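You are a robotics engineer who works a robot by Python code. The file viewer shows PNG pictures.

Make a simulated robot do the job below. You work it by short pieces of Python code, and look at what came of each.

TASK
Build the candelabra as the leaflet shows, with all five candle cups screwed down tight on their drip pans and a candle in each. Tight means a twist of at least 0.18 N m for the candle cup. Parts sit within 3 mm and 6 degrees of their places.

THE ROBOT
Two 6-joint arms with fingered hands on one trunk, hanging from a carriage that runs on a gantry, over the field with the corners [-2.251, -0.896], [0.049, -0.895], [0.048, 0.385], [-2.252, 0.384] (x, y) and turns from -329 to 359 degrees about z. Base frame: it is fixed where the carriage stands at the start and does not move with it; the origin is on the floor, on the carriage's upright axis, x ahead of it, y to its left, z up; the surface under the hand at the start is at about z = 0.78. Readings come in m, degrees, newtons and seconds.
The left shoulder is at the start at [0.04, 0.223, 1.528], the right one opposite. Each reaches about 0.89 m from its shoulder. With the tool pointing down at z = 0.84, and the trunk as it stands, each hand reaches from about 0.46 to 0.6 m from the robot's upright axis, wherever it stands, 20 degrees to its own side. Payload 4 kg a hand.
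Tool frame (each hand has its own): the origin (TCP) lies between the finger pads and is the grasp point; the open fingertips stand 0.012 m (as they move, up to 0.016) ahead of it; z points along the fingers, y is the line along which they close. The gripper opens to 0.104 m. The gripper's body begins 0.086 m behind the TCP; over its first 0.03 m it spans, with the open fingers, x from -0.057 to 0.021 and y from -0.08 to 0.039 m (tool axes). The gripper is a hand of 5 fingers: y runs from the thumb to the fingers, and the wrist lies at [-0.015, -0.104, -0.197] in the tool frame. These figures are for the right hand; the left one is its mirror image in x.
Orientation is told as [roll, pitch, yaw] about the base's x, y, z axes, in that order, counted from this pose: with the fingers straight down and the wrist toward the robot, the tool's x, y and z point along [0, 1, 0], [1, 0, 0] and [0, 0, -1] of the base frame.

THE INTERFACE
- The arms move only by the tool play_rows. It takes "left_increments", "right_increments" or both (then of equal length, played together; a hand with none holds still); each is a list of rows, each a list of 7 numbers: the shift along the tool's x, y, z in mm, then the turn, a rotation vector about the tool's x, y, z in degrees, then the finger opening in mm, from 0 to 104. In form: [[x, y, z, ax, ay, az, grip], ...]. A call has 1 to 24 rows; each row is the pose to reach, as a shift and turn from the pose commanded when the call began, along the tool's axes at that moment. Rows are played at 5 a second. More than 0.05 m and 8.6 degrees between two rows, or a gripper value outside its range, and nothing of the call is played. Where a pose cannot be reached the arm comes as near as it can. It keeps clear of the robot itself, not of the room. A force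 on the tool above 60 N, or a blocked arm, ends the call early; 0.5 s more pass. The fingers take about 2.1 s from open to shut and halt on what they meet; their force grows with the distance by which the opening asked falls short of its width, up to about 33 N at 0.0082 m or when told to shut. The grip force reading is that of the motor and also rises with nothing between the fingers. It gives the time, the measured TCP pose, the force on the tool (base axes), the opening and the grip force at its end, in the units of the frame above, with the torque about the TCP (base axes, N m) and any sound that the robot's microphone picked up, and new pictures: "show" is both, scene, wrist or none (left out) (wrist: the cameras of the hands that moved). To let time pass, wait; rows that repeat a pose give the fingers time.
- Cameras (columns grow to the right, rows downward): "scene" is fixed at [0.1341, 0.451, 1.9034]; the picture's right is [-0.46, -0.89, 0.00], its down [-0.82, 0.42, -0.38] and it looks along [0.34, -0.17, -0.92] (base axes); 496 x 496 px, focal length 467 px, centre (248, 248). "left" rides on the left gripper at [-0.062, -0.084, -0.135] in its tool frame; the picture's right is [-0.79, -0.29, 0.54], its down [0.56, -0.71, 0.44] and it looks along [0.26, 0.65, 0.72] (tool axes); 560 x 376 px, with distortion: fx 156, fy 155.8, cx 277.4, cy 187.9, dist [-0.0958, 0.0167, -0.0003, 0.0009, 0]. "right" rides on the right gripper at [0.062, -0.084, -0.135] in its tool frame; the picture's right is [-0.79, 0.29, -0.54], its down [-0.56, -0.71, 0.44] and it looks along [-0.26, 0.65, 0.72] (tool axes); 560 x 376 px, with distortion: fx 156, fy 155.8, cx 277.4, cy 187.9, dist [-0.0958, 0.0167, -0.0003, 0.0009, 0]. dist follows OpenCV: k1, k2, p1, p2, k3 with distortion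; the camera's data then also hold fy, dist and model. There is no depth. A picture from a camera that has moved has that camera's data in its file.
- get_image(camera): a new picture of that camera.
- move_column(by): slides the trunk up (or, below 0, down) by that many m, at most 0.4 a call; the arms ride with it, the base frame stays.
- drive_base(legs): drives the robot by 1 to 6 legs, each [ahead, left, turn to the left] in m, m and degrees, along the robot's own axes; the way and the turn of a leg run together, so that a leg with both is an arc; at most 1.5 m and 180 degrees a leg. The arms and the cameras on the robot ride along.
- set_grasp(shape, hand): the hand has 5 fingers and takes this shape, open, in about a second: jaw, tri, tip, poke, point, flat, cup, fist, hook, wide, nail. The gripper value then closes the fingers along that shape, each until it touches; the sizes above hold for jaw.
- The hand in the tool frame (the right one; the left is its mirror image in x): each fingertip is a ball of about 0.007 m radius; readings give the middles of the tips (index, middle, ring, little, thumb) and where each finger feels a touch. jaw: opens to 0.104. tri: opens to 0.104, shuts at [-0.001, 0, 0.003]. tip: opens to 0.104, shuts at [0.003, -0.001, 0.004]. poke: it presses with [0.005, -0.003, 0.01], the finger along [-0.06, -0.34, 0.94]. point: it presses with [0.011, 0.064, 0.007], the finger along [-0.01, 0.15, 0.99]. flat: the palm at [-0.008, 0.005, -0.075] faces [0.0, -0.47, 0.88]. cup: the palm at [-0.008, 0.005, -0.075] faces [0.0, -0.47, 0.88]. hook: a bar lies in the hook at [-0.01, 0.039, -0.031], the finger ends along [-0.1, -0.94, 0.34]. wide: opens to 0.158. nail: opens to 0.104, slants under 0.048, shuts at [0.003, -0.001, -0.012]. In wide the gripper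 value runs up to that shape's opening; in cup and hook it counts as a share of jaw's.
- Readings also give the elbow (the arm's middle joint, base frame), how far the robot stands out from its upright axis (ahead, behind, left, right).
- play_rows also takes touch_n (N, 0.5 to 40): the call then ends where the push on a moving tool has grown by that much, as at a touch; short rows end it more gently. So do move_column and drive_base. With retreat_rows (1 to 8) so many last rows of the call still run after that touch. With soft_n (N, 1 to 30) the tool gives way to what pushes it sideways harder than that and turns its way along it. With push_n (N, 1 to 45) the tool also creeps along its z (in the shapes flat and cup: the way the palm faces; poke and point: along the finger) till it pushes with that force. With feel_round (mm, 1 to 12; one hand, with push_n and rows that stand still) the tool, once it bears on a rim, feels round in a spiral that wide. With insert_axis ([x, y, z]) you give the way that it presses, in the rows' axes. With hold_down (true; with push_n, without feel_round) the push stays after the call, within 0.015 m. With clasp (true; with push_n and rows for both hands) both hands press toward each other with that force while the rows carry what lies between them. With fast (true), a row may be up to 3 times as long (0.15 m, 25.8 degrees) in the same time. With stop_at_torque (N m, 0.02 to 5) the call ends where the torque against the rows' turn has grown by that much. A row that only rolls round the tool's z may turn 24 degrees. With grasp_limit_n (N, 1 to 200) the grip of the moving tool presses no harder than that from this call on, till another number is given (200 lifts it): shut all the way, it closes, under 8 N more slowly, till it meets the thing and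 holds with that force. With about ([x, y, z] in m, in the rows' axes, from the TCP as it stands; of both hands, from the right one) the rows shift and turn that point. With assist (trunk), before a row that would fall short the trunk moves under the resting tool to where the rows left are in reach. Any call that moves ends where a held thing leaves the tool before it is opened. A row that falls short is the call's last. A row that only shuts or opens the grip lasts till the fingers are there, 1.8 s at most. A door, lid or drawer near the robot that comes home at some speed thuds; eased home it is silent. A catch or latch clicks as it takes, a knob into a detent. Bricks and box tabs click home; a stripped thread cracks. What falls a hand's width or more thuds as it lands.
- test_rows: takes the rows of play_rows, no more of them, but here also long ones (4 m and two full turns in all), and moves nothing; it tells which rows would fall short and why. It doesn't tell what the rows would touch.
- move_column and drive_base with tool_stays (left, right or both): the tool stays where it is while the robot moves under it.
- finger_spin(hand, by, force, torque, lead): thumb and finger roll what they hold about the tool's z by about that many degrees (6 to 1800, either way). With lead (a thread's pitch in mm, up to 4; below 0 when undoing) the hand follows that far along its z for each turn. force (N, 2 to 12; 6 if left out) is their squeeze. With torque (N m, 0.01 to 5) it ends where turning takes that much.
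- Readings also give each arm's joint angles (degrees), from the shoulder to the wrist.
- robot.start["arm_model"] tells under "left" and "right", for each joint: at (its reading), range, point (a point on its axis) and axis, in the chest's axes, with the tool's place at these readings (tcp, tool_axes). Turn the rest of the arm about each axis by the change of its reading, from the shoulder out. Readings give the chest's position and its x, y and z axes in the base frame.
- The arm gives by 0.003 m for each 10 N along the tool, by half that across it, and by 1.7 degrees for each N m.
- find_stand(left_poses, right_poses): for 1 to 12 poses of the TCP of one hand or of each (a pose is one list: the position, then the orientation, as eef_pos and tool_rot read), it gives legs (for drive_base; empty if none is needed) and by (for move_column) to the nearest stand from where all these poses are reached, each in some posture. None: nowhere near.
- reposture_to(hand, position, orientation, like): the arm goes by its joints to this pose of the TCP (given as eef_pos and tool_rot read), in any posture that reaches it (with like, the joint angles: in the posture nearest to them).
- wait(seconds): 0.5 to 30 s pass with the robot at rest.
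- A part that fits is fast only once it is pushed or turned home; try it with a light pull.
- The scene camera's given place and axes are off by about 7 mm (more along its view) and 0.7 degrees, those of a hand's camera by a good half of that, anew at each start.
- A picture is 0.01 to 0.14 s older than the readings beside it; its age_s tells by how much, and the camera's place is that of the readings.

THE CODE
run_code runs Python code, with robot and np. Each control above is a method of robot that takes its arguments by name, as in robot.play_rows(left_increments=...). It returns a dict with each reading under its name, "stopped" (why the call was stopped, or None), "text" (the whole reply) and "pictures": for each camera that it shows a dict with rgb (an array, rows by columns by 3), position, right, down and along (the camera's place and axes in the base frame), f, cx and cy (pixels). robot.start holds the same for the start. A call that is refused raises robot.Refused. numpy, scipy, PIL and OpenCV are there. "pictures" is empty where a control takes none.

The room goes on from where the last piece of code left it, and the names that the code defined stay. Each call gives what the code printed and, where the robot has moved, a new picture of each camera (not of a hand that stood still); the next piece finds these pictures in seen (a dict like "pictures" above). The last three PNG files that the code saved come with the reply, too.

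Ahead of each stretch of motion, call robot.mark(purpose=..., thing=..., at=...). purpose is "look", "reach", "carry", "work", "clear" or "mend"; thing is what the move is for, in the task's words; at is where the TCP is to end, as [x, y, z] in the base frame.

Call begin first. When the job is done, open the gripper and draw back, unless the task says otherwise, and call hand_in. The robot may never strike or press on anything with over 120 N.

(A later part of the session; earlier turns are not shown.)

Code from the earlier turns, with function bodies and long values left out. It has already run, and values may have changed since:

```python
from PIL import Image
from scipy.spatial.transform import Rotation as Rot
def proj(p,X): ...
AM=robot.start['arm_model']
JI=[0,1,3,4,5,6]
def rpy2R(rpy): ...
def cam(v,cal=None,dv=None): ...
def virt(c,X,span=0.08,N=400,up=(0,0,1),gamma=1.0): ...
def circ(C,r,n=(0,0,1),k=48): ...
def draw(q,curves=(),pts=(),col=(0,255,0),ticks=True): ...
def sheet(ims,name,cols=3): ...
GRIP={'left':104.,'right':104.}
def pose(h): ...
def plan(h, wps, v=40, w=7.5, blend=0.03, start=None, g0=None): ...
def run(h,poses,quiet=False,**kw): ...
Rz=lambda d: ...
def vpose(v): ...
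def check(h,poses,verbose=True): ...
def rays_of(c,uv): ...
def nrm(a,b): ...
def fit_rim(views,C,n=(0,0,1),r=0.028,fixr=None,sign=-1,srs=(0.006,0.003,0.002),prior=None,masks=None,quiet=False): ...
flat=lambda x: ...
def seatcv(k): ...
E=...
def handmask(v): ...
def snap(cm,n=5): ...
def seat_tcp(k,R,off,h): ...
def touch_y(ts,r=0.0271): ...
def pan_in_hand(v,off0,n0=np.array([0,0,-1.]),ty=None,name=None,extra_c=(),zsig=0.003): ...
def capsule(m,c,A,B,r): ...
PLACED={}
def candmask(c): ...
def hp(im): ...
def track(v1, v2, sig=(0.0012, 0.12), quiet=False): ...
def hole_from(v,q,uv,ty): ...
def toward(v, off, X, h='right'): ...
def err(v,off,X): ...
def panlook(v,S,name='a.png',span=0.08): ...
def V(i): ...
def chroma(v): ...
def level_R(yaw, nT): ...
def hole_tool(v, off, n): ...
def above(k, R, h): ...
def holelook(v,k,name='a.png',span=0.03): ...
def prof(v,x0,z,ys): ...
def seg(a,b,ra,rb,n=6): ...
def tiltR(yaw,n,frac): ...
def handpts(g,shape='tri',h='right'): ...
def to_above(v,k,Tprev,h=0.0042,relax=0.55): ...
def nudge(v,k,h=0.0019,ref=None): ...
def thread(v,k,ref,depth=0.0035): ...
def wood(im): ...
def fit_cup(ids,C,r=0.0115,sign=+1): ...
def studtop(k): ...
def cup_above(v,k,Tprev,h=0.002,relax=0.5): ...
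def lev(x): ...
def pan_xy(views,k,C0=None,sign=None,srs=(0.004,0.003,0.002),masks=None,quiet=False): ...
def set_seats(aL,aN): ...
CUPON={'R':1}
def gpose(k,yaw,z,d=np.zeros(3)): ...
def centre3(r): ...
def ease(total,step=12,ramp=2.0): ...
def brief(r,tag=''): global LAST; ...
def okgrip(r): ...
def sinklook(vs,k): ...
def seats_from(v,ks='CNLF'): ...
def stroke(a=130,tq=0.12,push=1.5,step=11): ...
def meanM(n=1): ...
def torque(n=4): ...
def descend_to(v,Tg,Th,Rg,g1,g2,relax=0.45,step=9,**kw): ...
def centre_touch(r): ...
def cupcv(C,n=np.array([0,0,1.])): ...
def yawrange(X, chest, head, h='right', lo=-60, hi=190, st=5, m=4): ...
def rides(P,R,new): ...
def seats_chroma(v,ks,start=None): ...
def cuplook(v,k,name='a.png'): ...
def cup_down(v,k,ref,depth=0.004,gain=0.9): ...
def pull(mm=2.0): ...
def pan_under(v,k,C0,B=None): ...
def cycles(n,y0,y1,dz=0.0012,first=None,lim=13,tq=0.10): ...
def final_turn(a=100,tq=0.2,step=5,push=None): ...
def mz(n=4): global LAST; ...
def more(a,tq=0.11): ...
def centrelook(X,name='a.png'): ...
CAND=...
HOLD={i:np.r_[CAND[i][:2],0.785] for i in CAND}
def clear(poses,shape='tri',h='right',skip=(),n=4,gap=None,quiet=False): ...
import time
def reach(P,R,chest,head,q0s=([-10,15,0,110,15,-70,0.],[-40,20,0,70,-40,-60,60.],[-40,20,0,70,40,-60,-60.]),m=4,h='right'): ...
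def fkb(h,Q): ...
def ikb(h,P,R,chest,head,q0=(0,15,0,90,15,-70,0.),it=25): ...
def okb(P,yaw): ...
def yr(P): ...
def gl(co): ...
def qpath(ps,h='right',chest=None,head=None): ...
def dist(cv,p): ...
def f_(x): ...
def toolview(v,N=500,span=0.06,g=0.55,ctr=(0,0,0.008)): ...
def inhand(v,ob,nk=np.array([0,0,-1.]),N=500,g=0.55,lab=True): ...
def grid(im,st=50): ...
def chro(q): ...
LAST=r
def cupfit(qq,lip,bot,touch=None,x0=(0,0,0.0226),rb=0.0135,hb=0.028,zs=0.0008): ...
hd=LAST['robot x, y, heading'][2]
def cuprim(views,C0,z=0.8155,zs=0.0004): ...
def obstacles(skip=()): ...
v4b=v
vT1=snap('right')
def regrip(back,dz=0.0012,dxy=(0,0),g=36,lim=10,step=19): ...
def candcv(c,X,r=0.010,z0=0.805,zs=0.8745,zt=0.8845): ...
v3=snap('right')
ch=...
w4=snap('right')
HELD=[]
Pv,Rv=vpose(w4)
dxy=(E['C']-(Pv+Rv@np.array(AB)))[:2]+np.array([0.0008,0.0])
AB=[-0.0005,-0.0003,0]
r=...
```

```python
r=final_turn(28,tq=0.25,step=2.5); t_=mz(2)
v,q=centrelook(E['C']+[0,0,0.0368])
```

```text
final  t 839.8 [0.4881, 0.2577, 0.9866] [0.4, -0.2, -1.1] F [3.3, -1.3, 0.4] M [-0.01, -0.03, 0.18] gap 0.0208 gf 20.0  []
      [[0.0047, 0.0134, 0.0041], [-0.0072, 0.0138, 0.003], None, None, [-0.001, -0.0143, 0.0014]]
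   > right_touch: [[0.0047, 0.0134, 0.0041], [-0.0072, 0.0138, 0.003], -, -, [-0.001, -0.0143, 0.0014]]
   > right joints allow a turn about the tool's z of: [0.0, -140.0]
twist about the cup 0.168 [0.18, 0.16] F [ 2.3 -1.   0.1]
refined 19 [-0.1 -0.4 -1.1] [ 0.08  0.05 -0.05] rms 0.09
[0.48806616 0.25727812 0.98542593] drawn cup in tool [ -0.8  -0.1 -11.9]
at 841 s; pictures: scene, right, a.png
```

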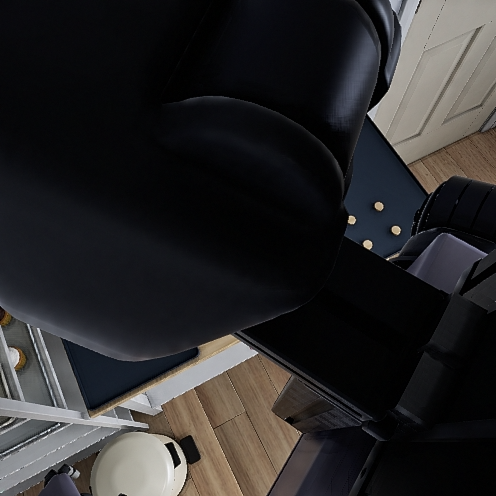

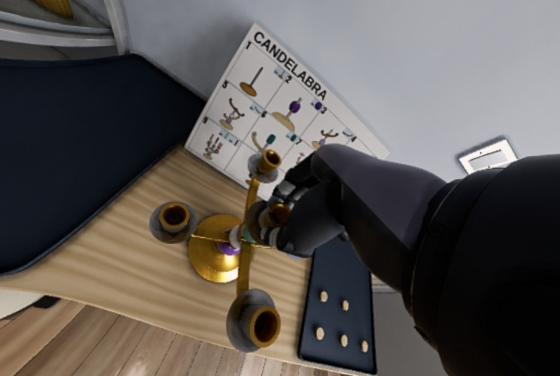

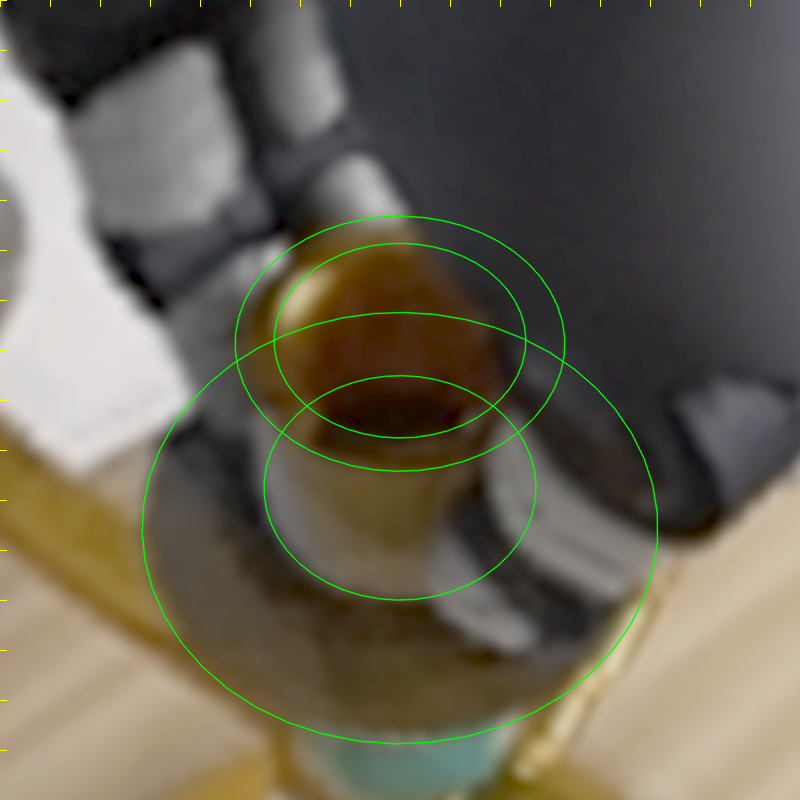

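```python
vZ=v
def cupsxy(v,ks='LNFR'):
    out={}
    for k in ks:
        C0=E[k]+[0,0,0.0368]; uv=proj(cam(v),C0)[0]
        try:
            a=fit_rim([v],C0,r=0.012,fixr=0.012,sign=1,srs=(0.003,0.002),prior=lambda x:[x[3]/0.003,x[4]/0.003,(x[2]-C0[2])/0.0004],quiet=True)[0]
            out[k]=a; print(k,np.round(a,4),'angle %.1f r %.1f'%(np.degrees(np.arctan2(a[1]-E['C'][1],a[0]-E['C'][0]))%360,1e3*np.linalg.norm(a[:2]-E['C'][:2])))
        except Exception as e: print(k,e)
    return out
cupsxy(vZ,'LNF'); cupsxy(w4,'LNF')
sheet([draw(virt(cam(x_),E[k]+[0,0,0.02],0.08,400,gamma=0.7),[circ(E[k]+[0,0,0.0075],0.028)]+cupcv(E[k]+[0,0,0.0368])) for x_ in (w4,vZ) for k in 'LNF'],'a.png',3)
```

```text
L [0.4576 0.3492 0.9245] angle 108.1 r 97.6
N [0.3944 0.226  0.9734] angle 198.0 r 98.3
F [0.5834 0.2851 0.9723] angle 16.7 r 99.7
L [0.4574 0.3493 0.9246] angle 108.2 r 97.8
N [0.3942 0.2257 0.9733] angle 198.1 r 98.5
F [0.583  0.285  0.9723] angle 16.7 r 99.3
at 841 s; pictures: a.png
```

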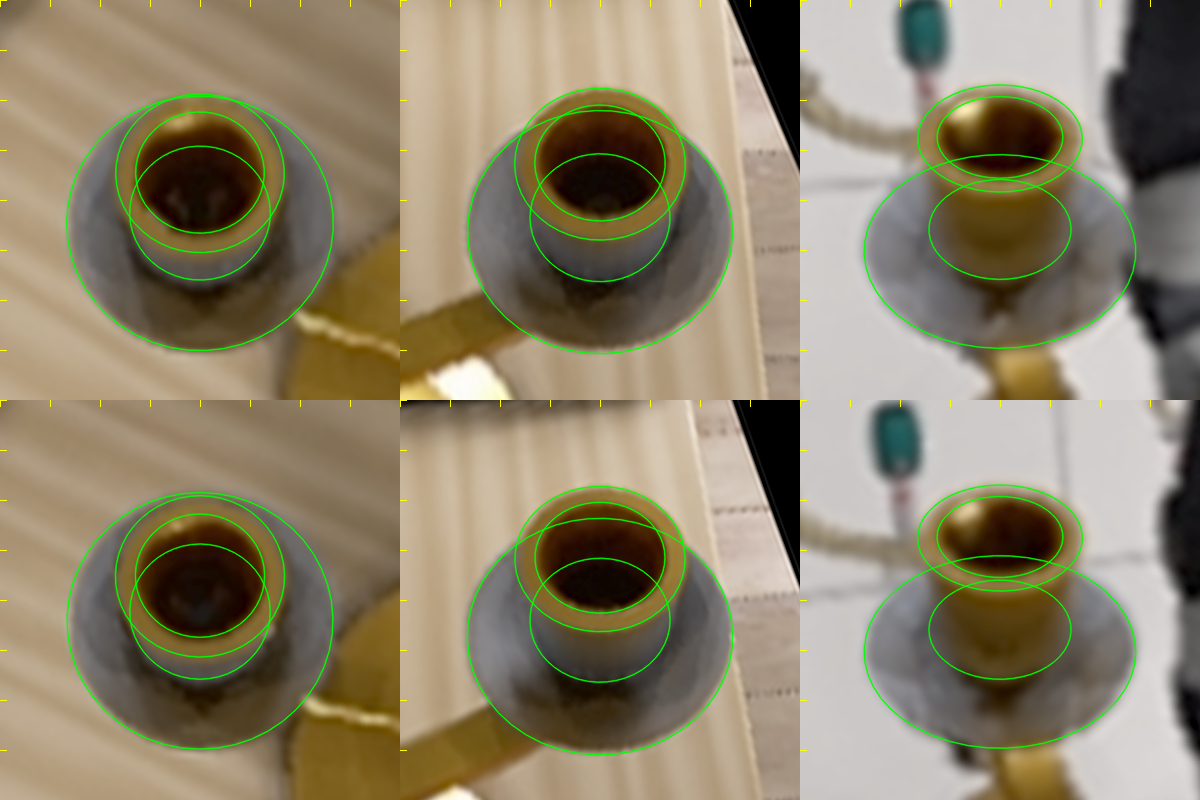

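```python
r=regrip(60,dz=0.0005,dxy=(0.0006,-0.0003),lim=22)
if okgrip(r):
    r=final_turn(58,tq=0.26,step=3); t_=mz(2)
v,q=centrelook(E['C']+[0,0,0.0368]); o_=cupsxy(v,'LNFR')
```

```text
regrip t 844.7 [0.487, 0.2546, 0.9853] [0.2, 0.0, 58.7] F [0.41, 0.17, -0.03] M [0.02, 0.02, -0.01] gap 0.0252 gf 15.5  []
      [[0.0056, 0.0143, 0.0028], [-0.0078, 0.0131, 0.0028], None, None, [-0.0003, -0.0145, 0.0025]]
final  t 850.8 [0.4887, 0.2564, 0.9865] [0.4, -0.1, 25.9] F [-0.6, -1.9, -0.4] M [0.03, -0.01, 0.24] gap 0.0194 gf 22.1 stopped in row 13 (right hand): the torque grew by the amount asked; the commanded pose is []
      [[0.0061, 0.0132, 0.0037], [-0.0074, 0.0119, 0.0038], None, None, [0.0013, -0.0151, 0.002]]
   > right_touch: [[0.0061, 0.0132, 0.0037], [-0.0074, 0.0119, 0.0038], -, -, [0.0013, -0.0151, 0.002]]
   > right joints allow a turn about the tool's z of: [30.0, -120.0]
   > stopped in row 13 (right hand): the torque grew by the amount asked; the commanded pose is now the measured one
twist about the cup 0.235 [0.23, 0.24] F [ 0.5 -1.6 -0.2]
refined 12 [ 0.3 -0.2 -0.8] [-0.05  0.03  0.  ] rms 0.06
[0.48900103 0.25616348 0.98570719] drawn cup in tool [  0.8  -0.9 -11.6]
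L [0.4584 0.3495 0.9246] angle 107.6 r 97.6
N [0.3947 0.226  0.9733] angle 198.1 r 98.0
F [0.5805 0.2892 0.9724] angle 19.5 r 98.3
R [0.519 0.162 0.924] angle 288.2 r 99.4
at 852 s; pictures: scene, right, a.png
```

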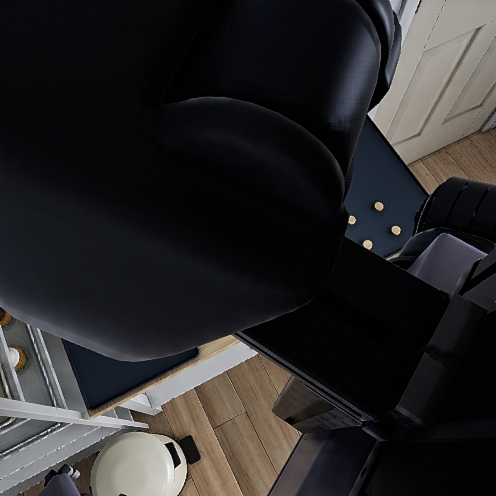

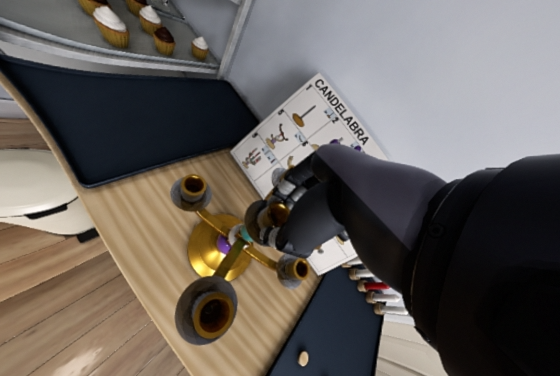

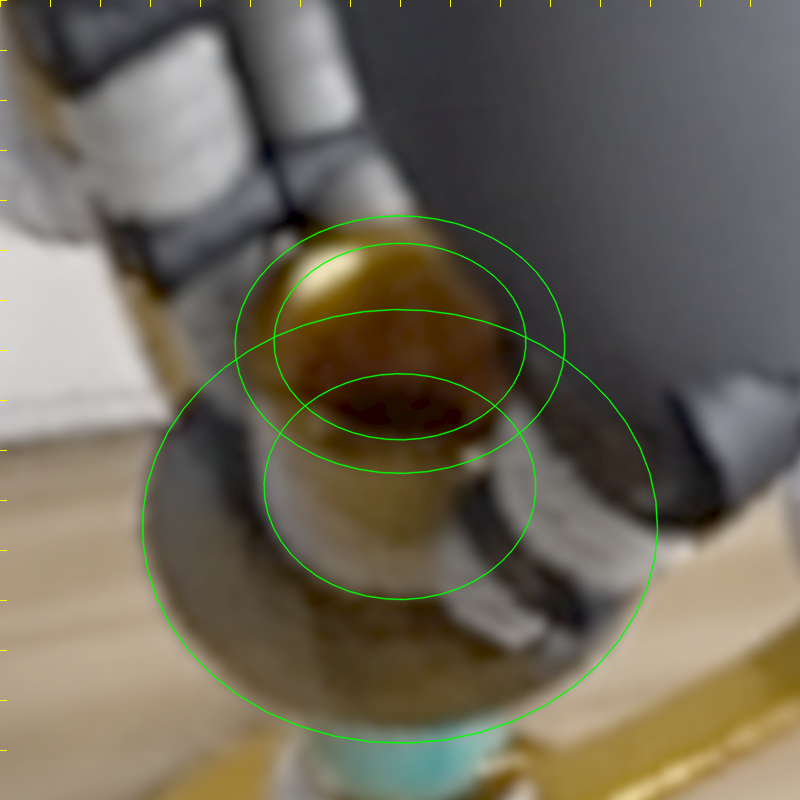

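```python
PLACED['C']=0.037; E['L'][:2]=[0.458,0.3494]; E['N'][:2]=[0.3945,0.226]; E['F'][:2]=[0.582,0.287]; E['R'][:2]=[0.5185,0.1625]; E['C'][:2]=[0.4882,0.2563]
ims=[]; QK={}
for x_ in (v4b,vT1,v3):
    for i in (2,3,4):
        q=virt(cam(x_),CAND[i]-[0,0,0.045],0.125,500,gamma=0.7); QK[(x_['id'],i)]=q; ims.append(draw(q,candcv(q,CAND[i],zs=0.876,zt=0.8875)))
sheet(ims,'a.png',3)
```

```text
at 852 s; pictures: a.png
```

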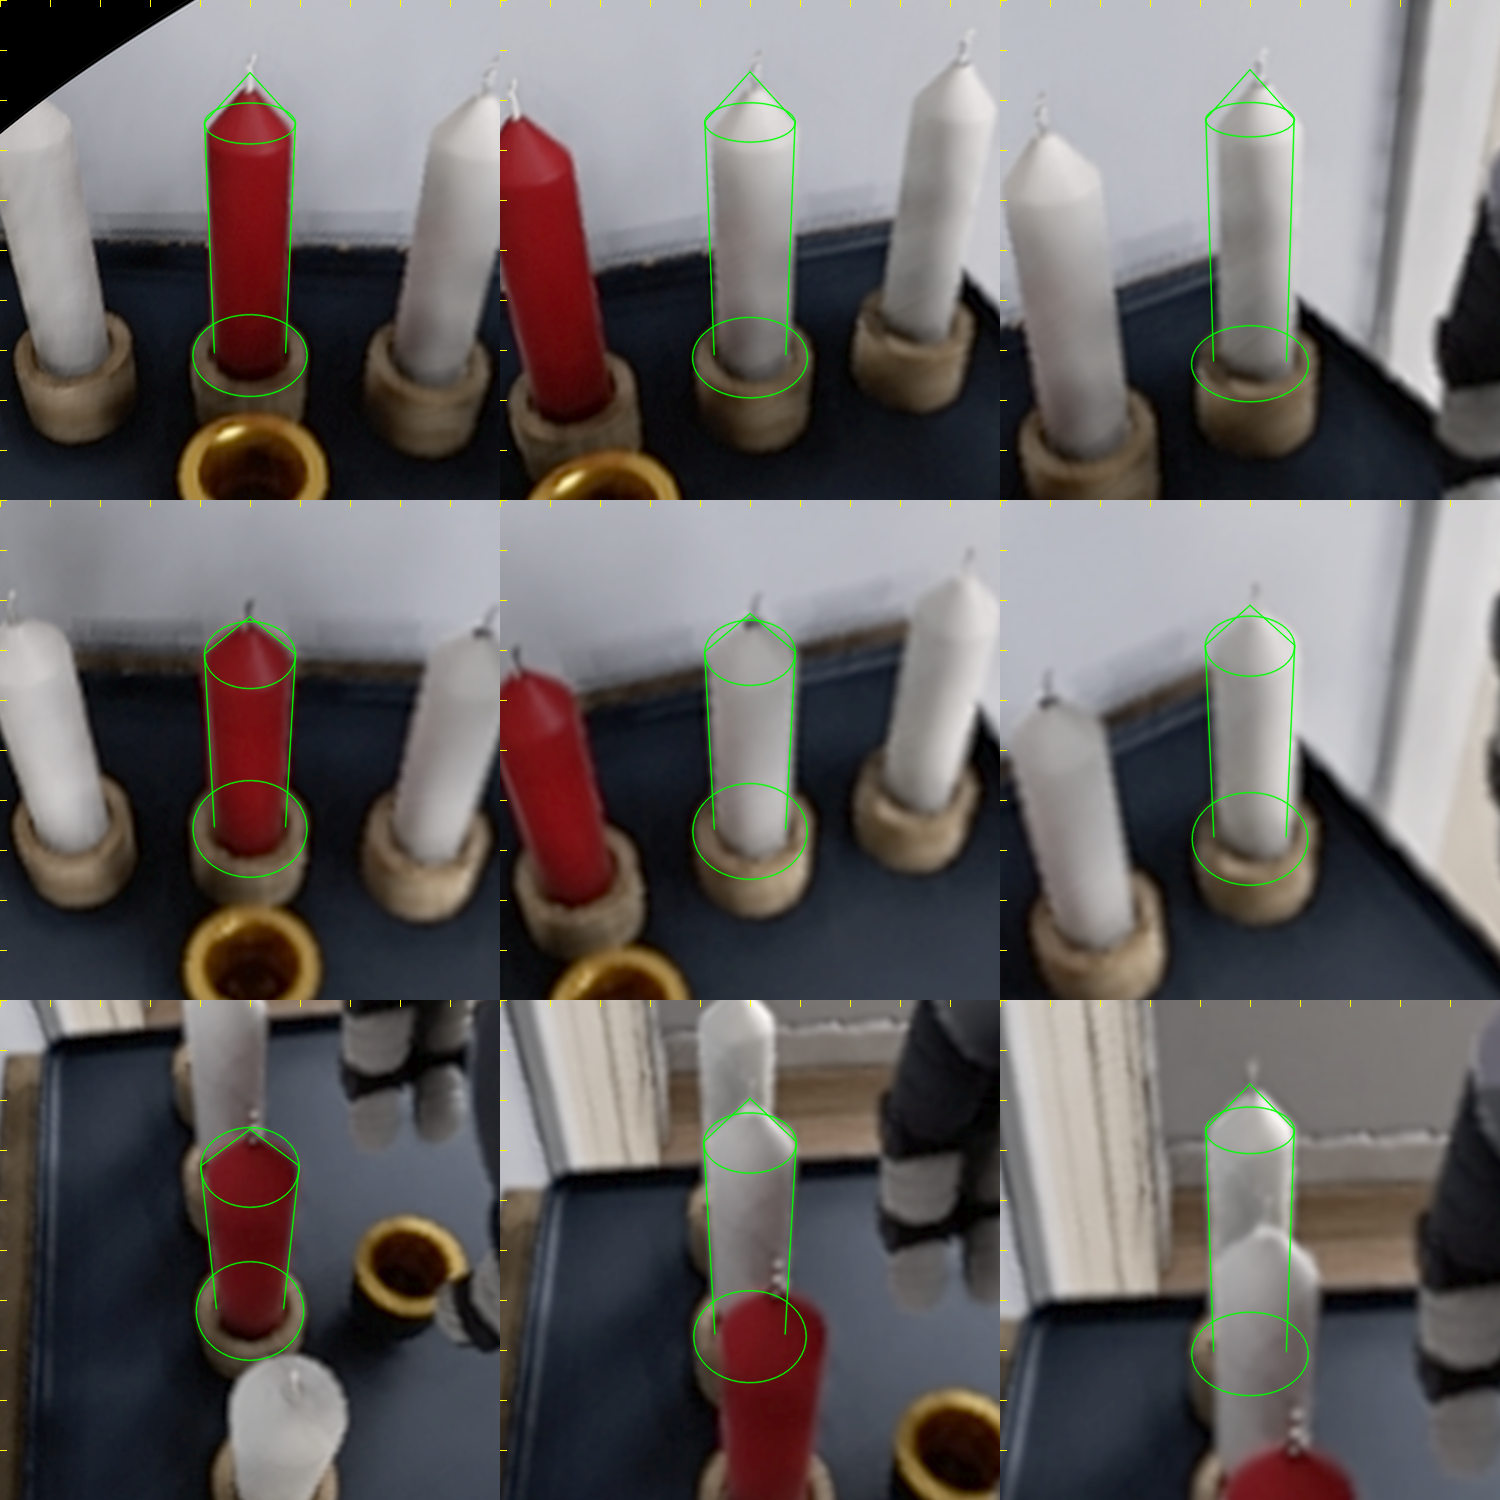

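```python
for i,y in enumerate((-0.0218,-0.0713,-0.1207,-0.1703,-0.2197)): CAND[i]=np.array([0.753,y,0.8845]); HOLD[i]=np.r_[0.753,y,0.785]
from scipy.spatial import cKDTree
from scipy.special import comb
def bez(C,t):
    m=C.shape[-2]-1; B=np.array([comb(m,k)*t**k*(1-t)**(m-k) for k in range(m+1)]).T; return B@C
def optpath(A,ya,B,yb,chest=None,gap=40,up0=0.03,up1=0.03,cl=0.03,q0=None,gens=45,pop=48,init=None,seed=0,skip=()):
    # Bezier curve in (x,y,z,yaw); leaves and arrives along the vertical
    rng=np.random.default_rng(seed); chest=ch if chest is None else chest; q0=np.array(LAST['right_joint angles']) if q0 is None else q0
    a=np.r_[A,ya]; b=np.r_[B,yb]; K=4; t=np.linspace(0,1,25); sc=np.array([0.04,0.04,0.025,15])
    O=np.concatenate(list(obstacles(skip).values())); O=O[O[:,2]>0.8]; tr=cKDTree(O[:,:3]); S=handpts(gap,'tri','right'); S=np.r_[S[:-len(HELD)][::2],HELD] if len(HELD) else S[::2]
    def ctrl(X):
        n_=len(X); return np.concatenate([np.tile([a,a+[0,0,up0,0]],(n_,1,1)),X.reshape(n_,K,4),np.tile([b+[0,0,up1,0],b],(n_,1,1))],1)
    def dist(W):
        sh=W.shape[:-1]; Wf=W.reshape(-1,3); d,j=tr.query(Wf,distance_upper_bound=0.12); d=np.where(np.isfinite(d),d-O[np.minimum(j,len(O)-1),3],0.1)
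        e=np.array([0.587,0,1.])/np.hypot(0.587,1); tt=np.clip((Wf-[0.645,0,0.78])@e,0,0.305); Q=np.array([0.645,0,0.78])+tt[:,None]*e; Q[:,1]=np.clip(Wf[:,1],0.03,0.457)
        d=np.minimum(np.minimum(d,np.linalg.norm(Wf-Q,axis=1)),np.minimum(0.835-Wf[:,0],Wf[:,2]-0.80)); return (d.reshape(sh)-S[:,3]).min(-1)
    def cost(X,ret=False):
        Y=bez(ctrl(X),t); n_=len(X); Q=np.tile(q0,(n_,1)); c=np.zeros(n_); Rs=Rot.from_euler('z',Y[...,3].reshape(-1,1),degrees=True).as_matrix().reshape(n_,-1,3,3)@rpy2R([0,0,0]); rg=np.array(AM['right']['range'])
        for i in range(1,len(t)):
            Qn,_=ikb('right',Y[:,i,:3],Rs[:,i],chest,hd,Q,it=3); p=fkb('right',Qn)[0]@Rz(hd).T+chest
            mg=np.minimum(Qn[:,JI]-rg[JI,0],rg[JI,1]-Qn[:,JI]).min(1)
            c+=np.minimum(np.linalg.norm(p-Y[:,i,:3],axis=1),0.05)*30+0.004*np.maximum(0,7-mg)**2+0.0006*np.maximum(0,Qn[:,1]-64)**2+0.002*np.maximum(0,-5-Qn[:,1])**2+0.0008*np.maximum(0,26-np.abs(Qn[:,5]))**2+0.0005*np.maximum(0,25-Qn[:,3])**2+2e-5*((Qn-Q)**2).sum(1); Q=Qn
        D=dist(Y[...,None,:3]+np.einsum('nmij,sj->nmsi',Rs,S[:,:3])); need=np.minimum(cl,np.minimum(D[:,:1]+0.2*np.linalg.norm(Y[...,:3]-A,axis=2),D[:,-1:]+0.2*np.linalg.norm(Y[...,:3]-B,axis=2)))
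        c+=(np.maximum(0,need-D)**2).sum(1)*3000
        dY=np.diff(Y*[1,1,1,0.005],axis=1); c+=np.linalg.norm(dY,axis=2).sum(1)+np.linalg.norm(dY[...,:3],axis=2).sum(1)+20*(np.diff(dY,axis=1)**2).sum((1,2))
        return c
    mu=(np.array([a+(b-a)*f for f in np.linspace(0,1,K+2)[1:-1]])+[0,0,0.01,0] if init is None else np.array(init,float)).ravel(); s0=np.tile(sc,K); Cv=np.eye(len(mu)); best=(1e9,mu)
    for g in range(gens):
        Z=rng.multivariate_normal(np.zeros(len(mu)),Cv,pop); Z[0]=0; X=mu+Z*s0; c=cost(X); o=np.argsort(c)[:pop//4]
        if c[o[0]]<best[0]: best=(c[o[0]],X[o[0]].copy())
        w_=np.log(len(o)+0.5)-np.log(np.arange(1,len(o)+1)); w_/=w_.sum(); mu=mu+(w_@Z[o])*s0; Cv=0.75*Cv+0.25*(Z[o].T*w_)@Z[o]
    print('cost %.2f'%best[0]); return bez(ctrl(best[1][None]),np.linspace(0,1,300))[0]
def rowsof(Y,g,v=40,w=8.0,vend=None):
    dt=np.maximum(np.linalg.norm(np.diff(Y[:,:3],axis=0),axis=1)*1000/v,np.abs(np.diff(Y[:,3]))/w); S=np.r_[0,np.cumsum(dt)]; T=S[-1]
    ramp=2.0; n_=int(np.ceil(T+ramp)); tt=np.linspace(0,n_,600); sp=np.minimum(1,np.minimum(tt,n_-tt)/ramp+0.03); cs=np.r_[0,np.cumsum(sp[1:]+sp[:-1])]; cs*=T/cs[-1]
    out=[]
    for i in range(1,n_+1):
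        s_=np.interp(i,tt,cs); y=np.array([np.interp(s_,S,Y[:,k]) for k in range(4)]); out.append((y[:3],rpy2R([0,0,y[3]]),g))
    return out
ys=np.arange(-80,40,10); RR=np.array([rpy2R([0,0,y]) for y in ys]); print(ys)
for i in (4,3,2,1,0):
  for cz in (1.335,1.36,1.385,1.41):
    Q,ok=ikb('right',np.tile(np.r_[CAND[i][:2],0.862],(len(ys),1)),RR,np.r_[ch[:2],cz],hd,q0=(0,45,0,60,20,-50,60)); print(i,cz,' '.join('%3d/%3d'%(q[3],q[5]) if o else '   -   ' for q,o in zip(Q,ok)))
```

```text
[-80 -70 -60 -50 -40 -30 -20 -10   0  10  20  30]
4 1.335    -     21/-52  34/-51  40/-47  43/-43  43/-39  41/-36  35/-37    -       -       -       -   
4 1.36    -       -       -     27/-41  32/-38  32/-35  27/-33    -       -       -       -       -   
4 1.385    -       -       -       -       -       -       -       -       -       -       -       -   
4 1.41    -       -       -       -       -       -       -       -       -       -       -       -   
3 1.335  32/-66  42/-64  49/-60  53/-55  56/-49  57/-43  57/-39  55/-36  50/-37  41/-42    -       -   
3 1.36    -     32/-58  41/-55  46/-50  49/-45  50/-40  50/-36  48/-35  42/-37    -       -       -   
3 1.385    -       -     29/-48  36/-45  40/-40  42/-36  41/-33  38/-33  21/-36    -       -       -   
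3 1.41    -       -       -     16/-33  25/-33  28/-30  26/-28    -       -       -       -       -   
2 1.335  44/-75  52/-71  57/-67  61/-61  64/-55  65/-49  66/-43  65/-39  63/-37  59/-38  51/-44  38/-53
2 1.36  35/-69  45/-66  51/-62  55/-57  58/-52  60/-46  60/-41  59/-37  57/-36  52/-38  43/-45    -   
2 1.385  22/-60  35/-60  43/-57  48/-52  51/-47  53/-42  54/-38  53/-35  50/-35  43/-38  21/-46    -   
2 1.41    -     19/-50  32/-50  39/-46  43/-42  45/-37  45/-34  44/-32  40/-33  25/-38    -       -   
1 1.335  50/-81  57/-77  63/-72  67/-67  70/-61  71/-55  72/-49  72/-43  71/-40  68/-39  64/-41  57/-48
1 1.36  44/-75  51/-72  57/-68  61/-63  64/-57  66/-51  67/-46  67/-41  66/-38  63/-38  58/-41  50/-48
1 1.385  34/-69  44/-67  50/-63  55/-58  58/-53  60/-48  61/-43  61/-39  60/-37  57/-37  51/-41  40/-48
1 1.41  19/-60  34/-60  42/-57  47/-53  51/-48  53/-43  54/-39  54/-35  53/-34  49/-36  41/-41    -   
0 1.335  54/-85  60/-81  66/-77  70/-72  73/-66  75/-60  77/-54  77/-49  76/-44  75/-42  72/-42  67/-46
0 1.36  48/-80  55/-77  60/-73  65/-68  68/-62  70/-57  72/-51  72/-46  72/-42  70/-41  67/-42  62/-46
0 1.385  40/-75  48/-72  54/-68  59/-63  62/-58  65/-53  66/-47  67/-43  66/-40  65/-39  61/-41  55/-45
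0 1.41  29/-68  40/-66  47/-62  52/-58  56/-53  58/-48  60/-43  61/-39  60/-37  58/-37  54/-39  47/-45
at 852 s; pictures: none, as the robot has not moved
```

```python
OK_=np.array([-0.0008,0.0003,0]); ZG=0.862
def kpose(i,yaw,z=ZG): R=rpy2R([0,0,yaw]); return np.r_[CAND[i][:2],z]-R@OK_,R
P,R=pose('right'); T4,R4=kpose(4,-35); dcol=-0.128; HP=T4+[0,0,0.045-dcol]
t0=time.time(); Y=optpath(P+[0,0,0.007],LAST['right_tool_rot'][2],HP,-35,gap=44,up0=0.06,up1=0.0,cl=0.028); print(time.time()-t0)
ps=rowsof(Y,42,v=44); ps=[(a,b,44 if i<5 else 38) for i,(a,b,g) in enumerate(ps)]
pre=[(P,R,34),(P+[0,0,0.001],R,37),(P+[0,0,0.005],R,42)]
check('right',pre+ps); clear(ps); qpath(ps)
```

```text
cost 1.29
15.017421245574951
check n=18 margin 14 maxdq 15 min|q6| 42 q2 6..64 rack 0.55 err 0.0000 [  3.  59.   0.  53.  36. -45.  45.]
clear: ['cupC 8 @0 [0, -29, 3]', 'panC 25 @0 [9, 29, 4]', 'stem 29 @0 [0, -29, 3]', 'wall 35 @14 [11, 38, -35]']
[0.491 0.252 1.004] [ 0.  0. 25.] [-24.   7.   0. 127.   1. -67.   8.] 0.0000
[0.505 0.228 1.023] [ 0.  0. 23.] [-24.  16.   0. 129.   4. -68.  17.] 0.0000
[0.527 0.194 1.037] [ 0.  0. 18.] [-27.  29.   0. 130.   7. -66.  31.] 0.0000
[0.552 0.159 1.044] [ 0.  0. 13.] [-30.  42.   0. 127.   9. -62.  47.] 0.0000
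[0.578 0.125 1.043] [0. 0. 7.] [-33.  52.   0. 123.  11. -57.  60.] 0.0000
[0.605 0.091 1.035] [0. 0. 2.] [-33.  57.   0. 117.  12. -54.  67.] 0.0000
[0.629 0.057 1.025] [ 0.  0. -4.] [-32.  58.   0. 110.  14. -51.  70.] 0.0000
[0.65  0.02  1.018] [ 0.  0. -8.] [-31.  60.   0. 104.  16. -48.  72.] 0.0000
[ 0.67  -0.018  1.015] [  0.   0. -13.] [-29.  62.   0.  98.  19. -46.  73.] 0.0000
[ 0.688 -0.058  1.015] [  0.   0. -17.] [-28.  64.   0.  91.  23. -44.  72.] 0.0000
[ 0.705 -0.097  1.019] [  0.   0. -21.] [-24.  64.   0.  85.  28. -42.  69.] 0.0000
[ 0.721 -0.137  1.025] [  0.   0. -26.] [-19.  64.   0.  77.  32. -42.  64.] 0.0000
[ 0.737 -0.176  1.032] [  0.   0. -30.] [-11.  62.   0.  68.  36. -44.  57.] 0.0000
[ 0.749 -0.208  1.036] [  0.   0. -34.] [ -2.  60.   0.  58.  37. -45.  49.] 0.0000
[ 0.753 -0.219  1.035] [  0.   0. -35.] [  3.  59.   0.  53.  36. -45.  45.] 0.0000
at 852 s; pictures: none, as the robot has not moved
```

```python
pre=[(P,R,34),(P+[0,0,0.002],R,39),(P+[0,0,0.012],R,44),(P+[0.0005,-0.001,0.026],R,44)]
ps[0]=(ps[0][0]*0.5+ps[1][0]*0.5+[0,0,0.009],ps[0][1],44); ps[1]=(ps[1][0]+[0.005,-0.008,0.008],ps[1][1],44)
ok_=check('right',pre+ps); clear(pre[3:]+ps)
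robot.mark(purpose='reach',thing='white candle',at=[round(float(x),4) for x in T4])
if ok_:
    r=run('right',pre+ps,quiet=True,grasp_limit_n=20); brief(r)
    r=robot.move_column(by=dcol+0.004); brief(r); ch=np.array(r['chest position']); print(ch)
    v=snap('right'); vK=v
    ims=[]
    for i in (4,3):
        q=virt(cam(v),CAND[i]-[0,0,0.04],0.11,700,gamma=0.7); ims.append(draw(q,candcv(q,CAND[i],r=0.0098,z0=0.804,zs=0.873,zt=0.8845)))
    sheet(ims,'a.png',2)
```

```text
check n=19 margin 14 maxdq 15 min|q6| 42 q2 6..64 rack 0.55 err 0.0000 [  3.  59.   0.  53.  36. -45.  45.]
clear: ['cupC 12 @0 [0, -29, 3]', 'panC 33 @0 [9, 29, 4]', 'wall 35 @15 [11, 38, -35]', 'stem 36 @0 [0, -29, 3]']
   > right joints allow a turn about the tool's z of: [50.0, -20.0]
 t 856.9 [0.7486, -0.2226, 1.0354] [0.1, 0.4, -35.5] F [-0.4, -0.6, 0.6] M [0.02, 0.0, 0.03] gap 0.0366 gf 0.0  []
 t 859.0 [0.7481, -0.2208, 0.9116] [0.1, 0.2, -35.4] F [-0.2, -0.3, -0.3] M [0.03, -0.01, -0.04] gap 0.0366 gf 0.0  []
[0.0435 0.3444 1.3537]
at 859 s; pictures: scene, right, left, a.png
```

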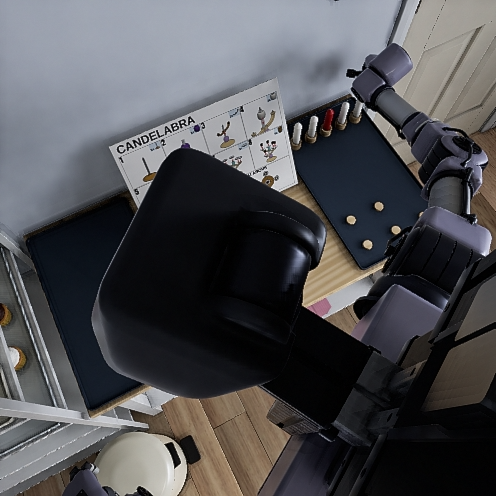

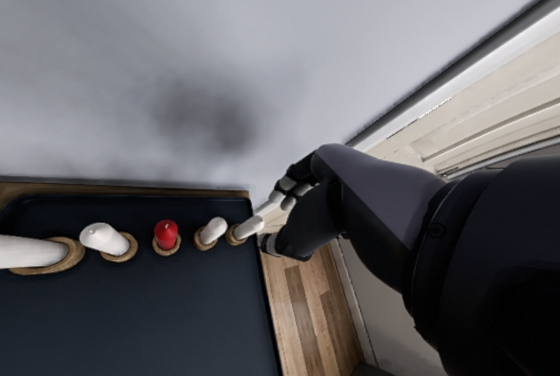

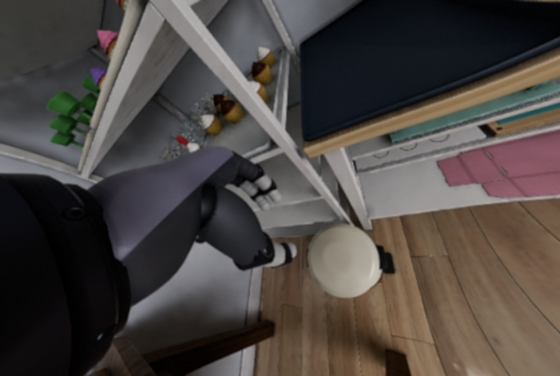

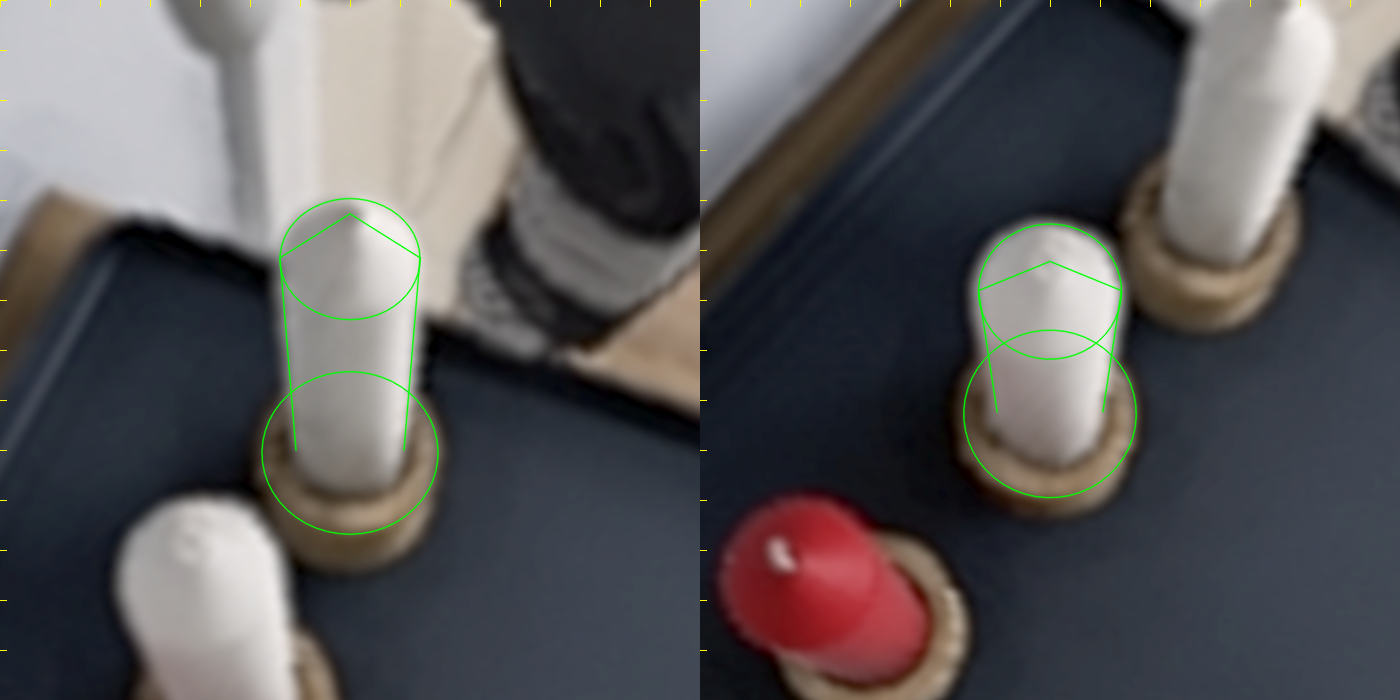

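```python
def kdown(i,yaw,Tcmd,relax=0.15,g=34,name='a.png',pos=None):
    P,R=pose('right'); T,Rg=kpose(i,yaw)
    if pos is not None: T=np.r_[pos[:2],ZG]-Rg@OK_
    Tq=T-relax*np.r_[(Tcmd-P)[:2],0]
    robot.mark(purpose='reach',thing='red candle' if i==2 else 'white candle',at=[round(float(x),4) for x in T])
    ps=plan('right',[(Tq+[0,0,0.03],Rg,g+2),(Tq,Rg,g)],12,4,0.006); ps+=[ps[-1]]*2
    r=run('right',ps,touch_n=3,quiet=True); brief(r)
    v=snap('right'); Pv,Rv=vpose(v); X=CAND[i] if pos is None else np.r_[pos[:2],0.8845]; print('candle in tool',np.round(Rv.T@(X-Pv)*1e3,1))
    q=virt(cam(v),X-[0,0,0.04],0.11,800,gamma=0.7); Image.fromarray(draw(q,candcv(q,X,r=0.0098,z0=0.804,zs=0.873,zt=0.8845))).save(name); return v
v=kdown(4,-35,T4)
```

```text
> left_mean force: [-0.32, 0.28, 0.11]
   > right_mean force: [-0.24, 0.03, 0.03]
   > right joints allow a turn about the tool's z of: [30.0, -10.0]
 t 861.6 [0.7533, -0.2189, 0.8617] [0.0, -0.2, -35.5] F [-0.24, 0.03, 0.03] M [-0.02, 0.0, 0.02] gap 0.0351 gf 0.0  []
candle in tool [ -0.8   0.3 -22.8]
at 862 s; pictures: scene, right, a.png
```

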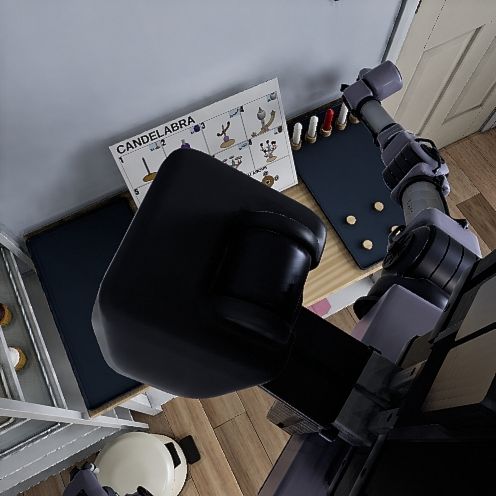

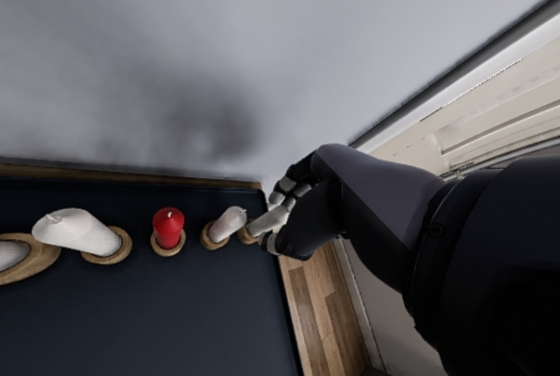

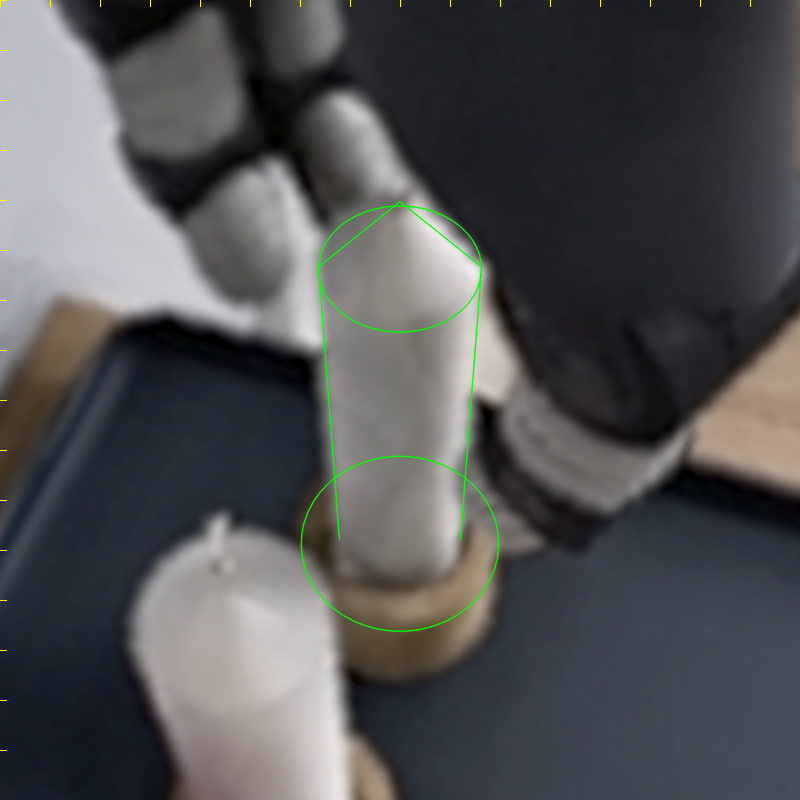

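```python
r=robot.play_rows(right_increments=[[0,0,0,0,0,0,0]]*3,grasp_limit_n=10,show='none'); GRIP['right']=0; brief(r); print(r.get('right_touch'), centre3(r))
vK1=snap('right')
q=virt(cam(vK1),CAND[4]-[0,0,0.04],0.11,700,gamma=0.7); im1=draw(q,candcv(q,CAND[4],r=0.0098,z0=0.804,zs=0.873,zt=0.8845))
t=r.get('right_touch')
if t and all(t[i] for i in (0,1,4)):
    robot.mark(purpose='carry',thing='white candle',at=[0.458,0.3494,0.978])
    P,R=pose('right'); r=run('right',[(P+[0,0,z],R,0) for z in (0.002,0.006,0.012,0.019,0.026,0.03,0.03)],quiet=True,touch_n=5); brief(r)
vK2=snap('right'); q=virt(cam(vK2),CAND[4]-[0,0,0.04],0.11,700,gamma=0.7); im2=draw(q,[circ(np.r_[CAND[4][:2],0.804],0.016)])
sheet([im1,im2],'a.png',2)
```

```text
t 863.5 [0.7534, -0.2191, 0.8618] [0.0, -0.2, -35.5] F [0.14, 0.1, 0.14] M [-0.01, -0.04, 0.01] gap 0.009 gf 7.2  []
[[0.0042, 0.0065, 0.0048], [-0.0083, 0.0067, 0.004], None, None, [-0.0007, -0.0106, 0.0023]] (array([-0.00220858, -0.00130706]), np.float64(0.01490555394938958))
   > right_touch: [[0.0045, 0.0061, 0.0048], [-0.0086, 0.0075, 0.0041], -, -, [-0.0011, -0.0116, 0.0027]]
   > right joints allow a turn about the tool's z of: [40.0, -20.0]
 t 865.4 [0.7542, -0.2182, 0.8921] [0.0, -0.3, -35.0] F [0.7, -0.3, -1.1] M [0.01, -0.02, 0.01] gap 0.0093 gf 7.9  []
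at 865 s; pictures: scene, right, a.png
```

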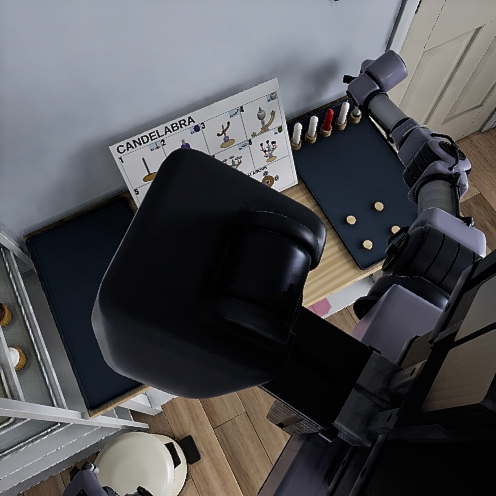

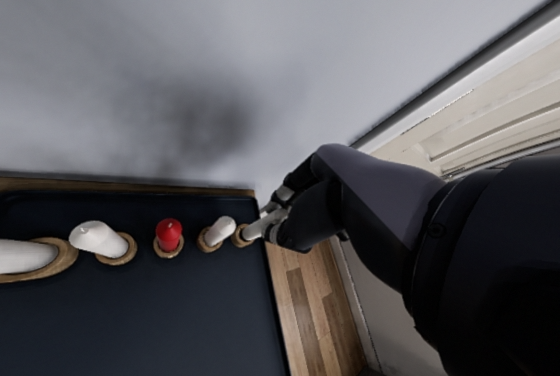

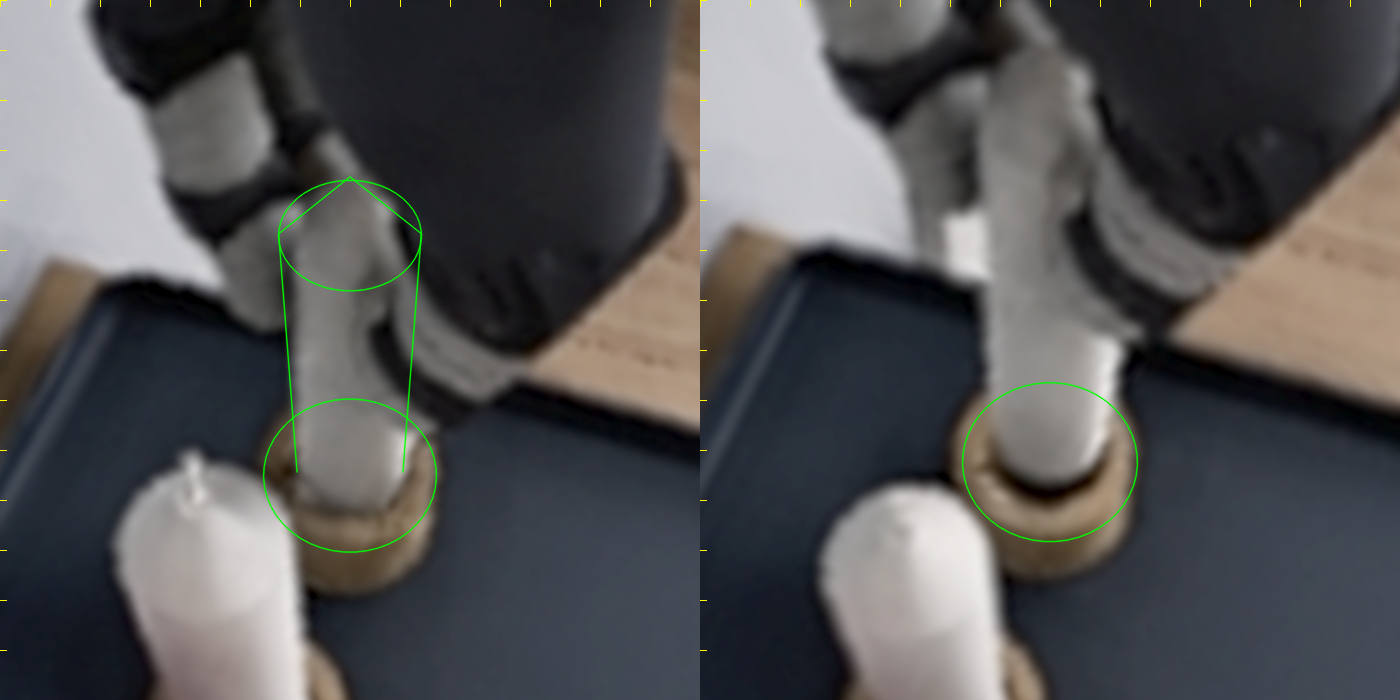

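```python
del CAND[4]; HELD=seg([-0.002,-0.001,-0.015],[-0.002,-0.001,0.068],0.0105,0.0115,8)
r=robot.move_column(by=0.125); brief(r); ch=np.array(r['chest position']); print(ch,r.get('right_touch'),centre3(r))
vK3=snap('right')
def kview(v,N=800,g=0.7): return toolview(v,N,0.08,g,ctr=(0,0,0.035))
def kcv(qq,B,T,rb=0.0103,rt=0.0098):
    q,Pv,Rv=qq; B=Pv+Rv@np.array(B); T=Pv+Rv@np.array(T); nn=(T-B)/np.linalg.norm(T-B); s_=np.cross(nn,B-q['position']); s_/=np.linalg.norm(s_)
    return [circ(B,rb,nn)]+[np.array([B+k*s_*rb,T+k*s_*rt]) for k in (1,-1)]
qq=kview(vK3); q2=kview(vK2)
sheet([grid(draw(x_[0],kcv(x_,(-0.002,-0.0013,0.075),(-0.002,-0.0013,0.0035)))) for x_ in (q2,qq)],'a.png',2)
```

```text
t 867.4 [0.7531, -0.2194, 1.0151] [0.1, -0.3, -35.0] F [-0.2, 0.3, 0.1] M [0.01, -0.02, 0.02] gap 0.0092 gf 8.0  []
[0.0443 0.3446 1.4784] [[0.0037, 0.0062, 0.0052], [-0.0079, 0.007, 0.0038], None, None, [-0.0008, -0.011, 0.0036]] (array([-0.00337868, -0.00145877]), np.float64(0.014999340280749559))
at 867 s; pictures: scene, right, left, a.png
```

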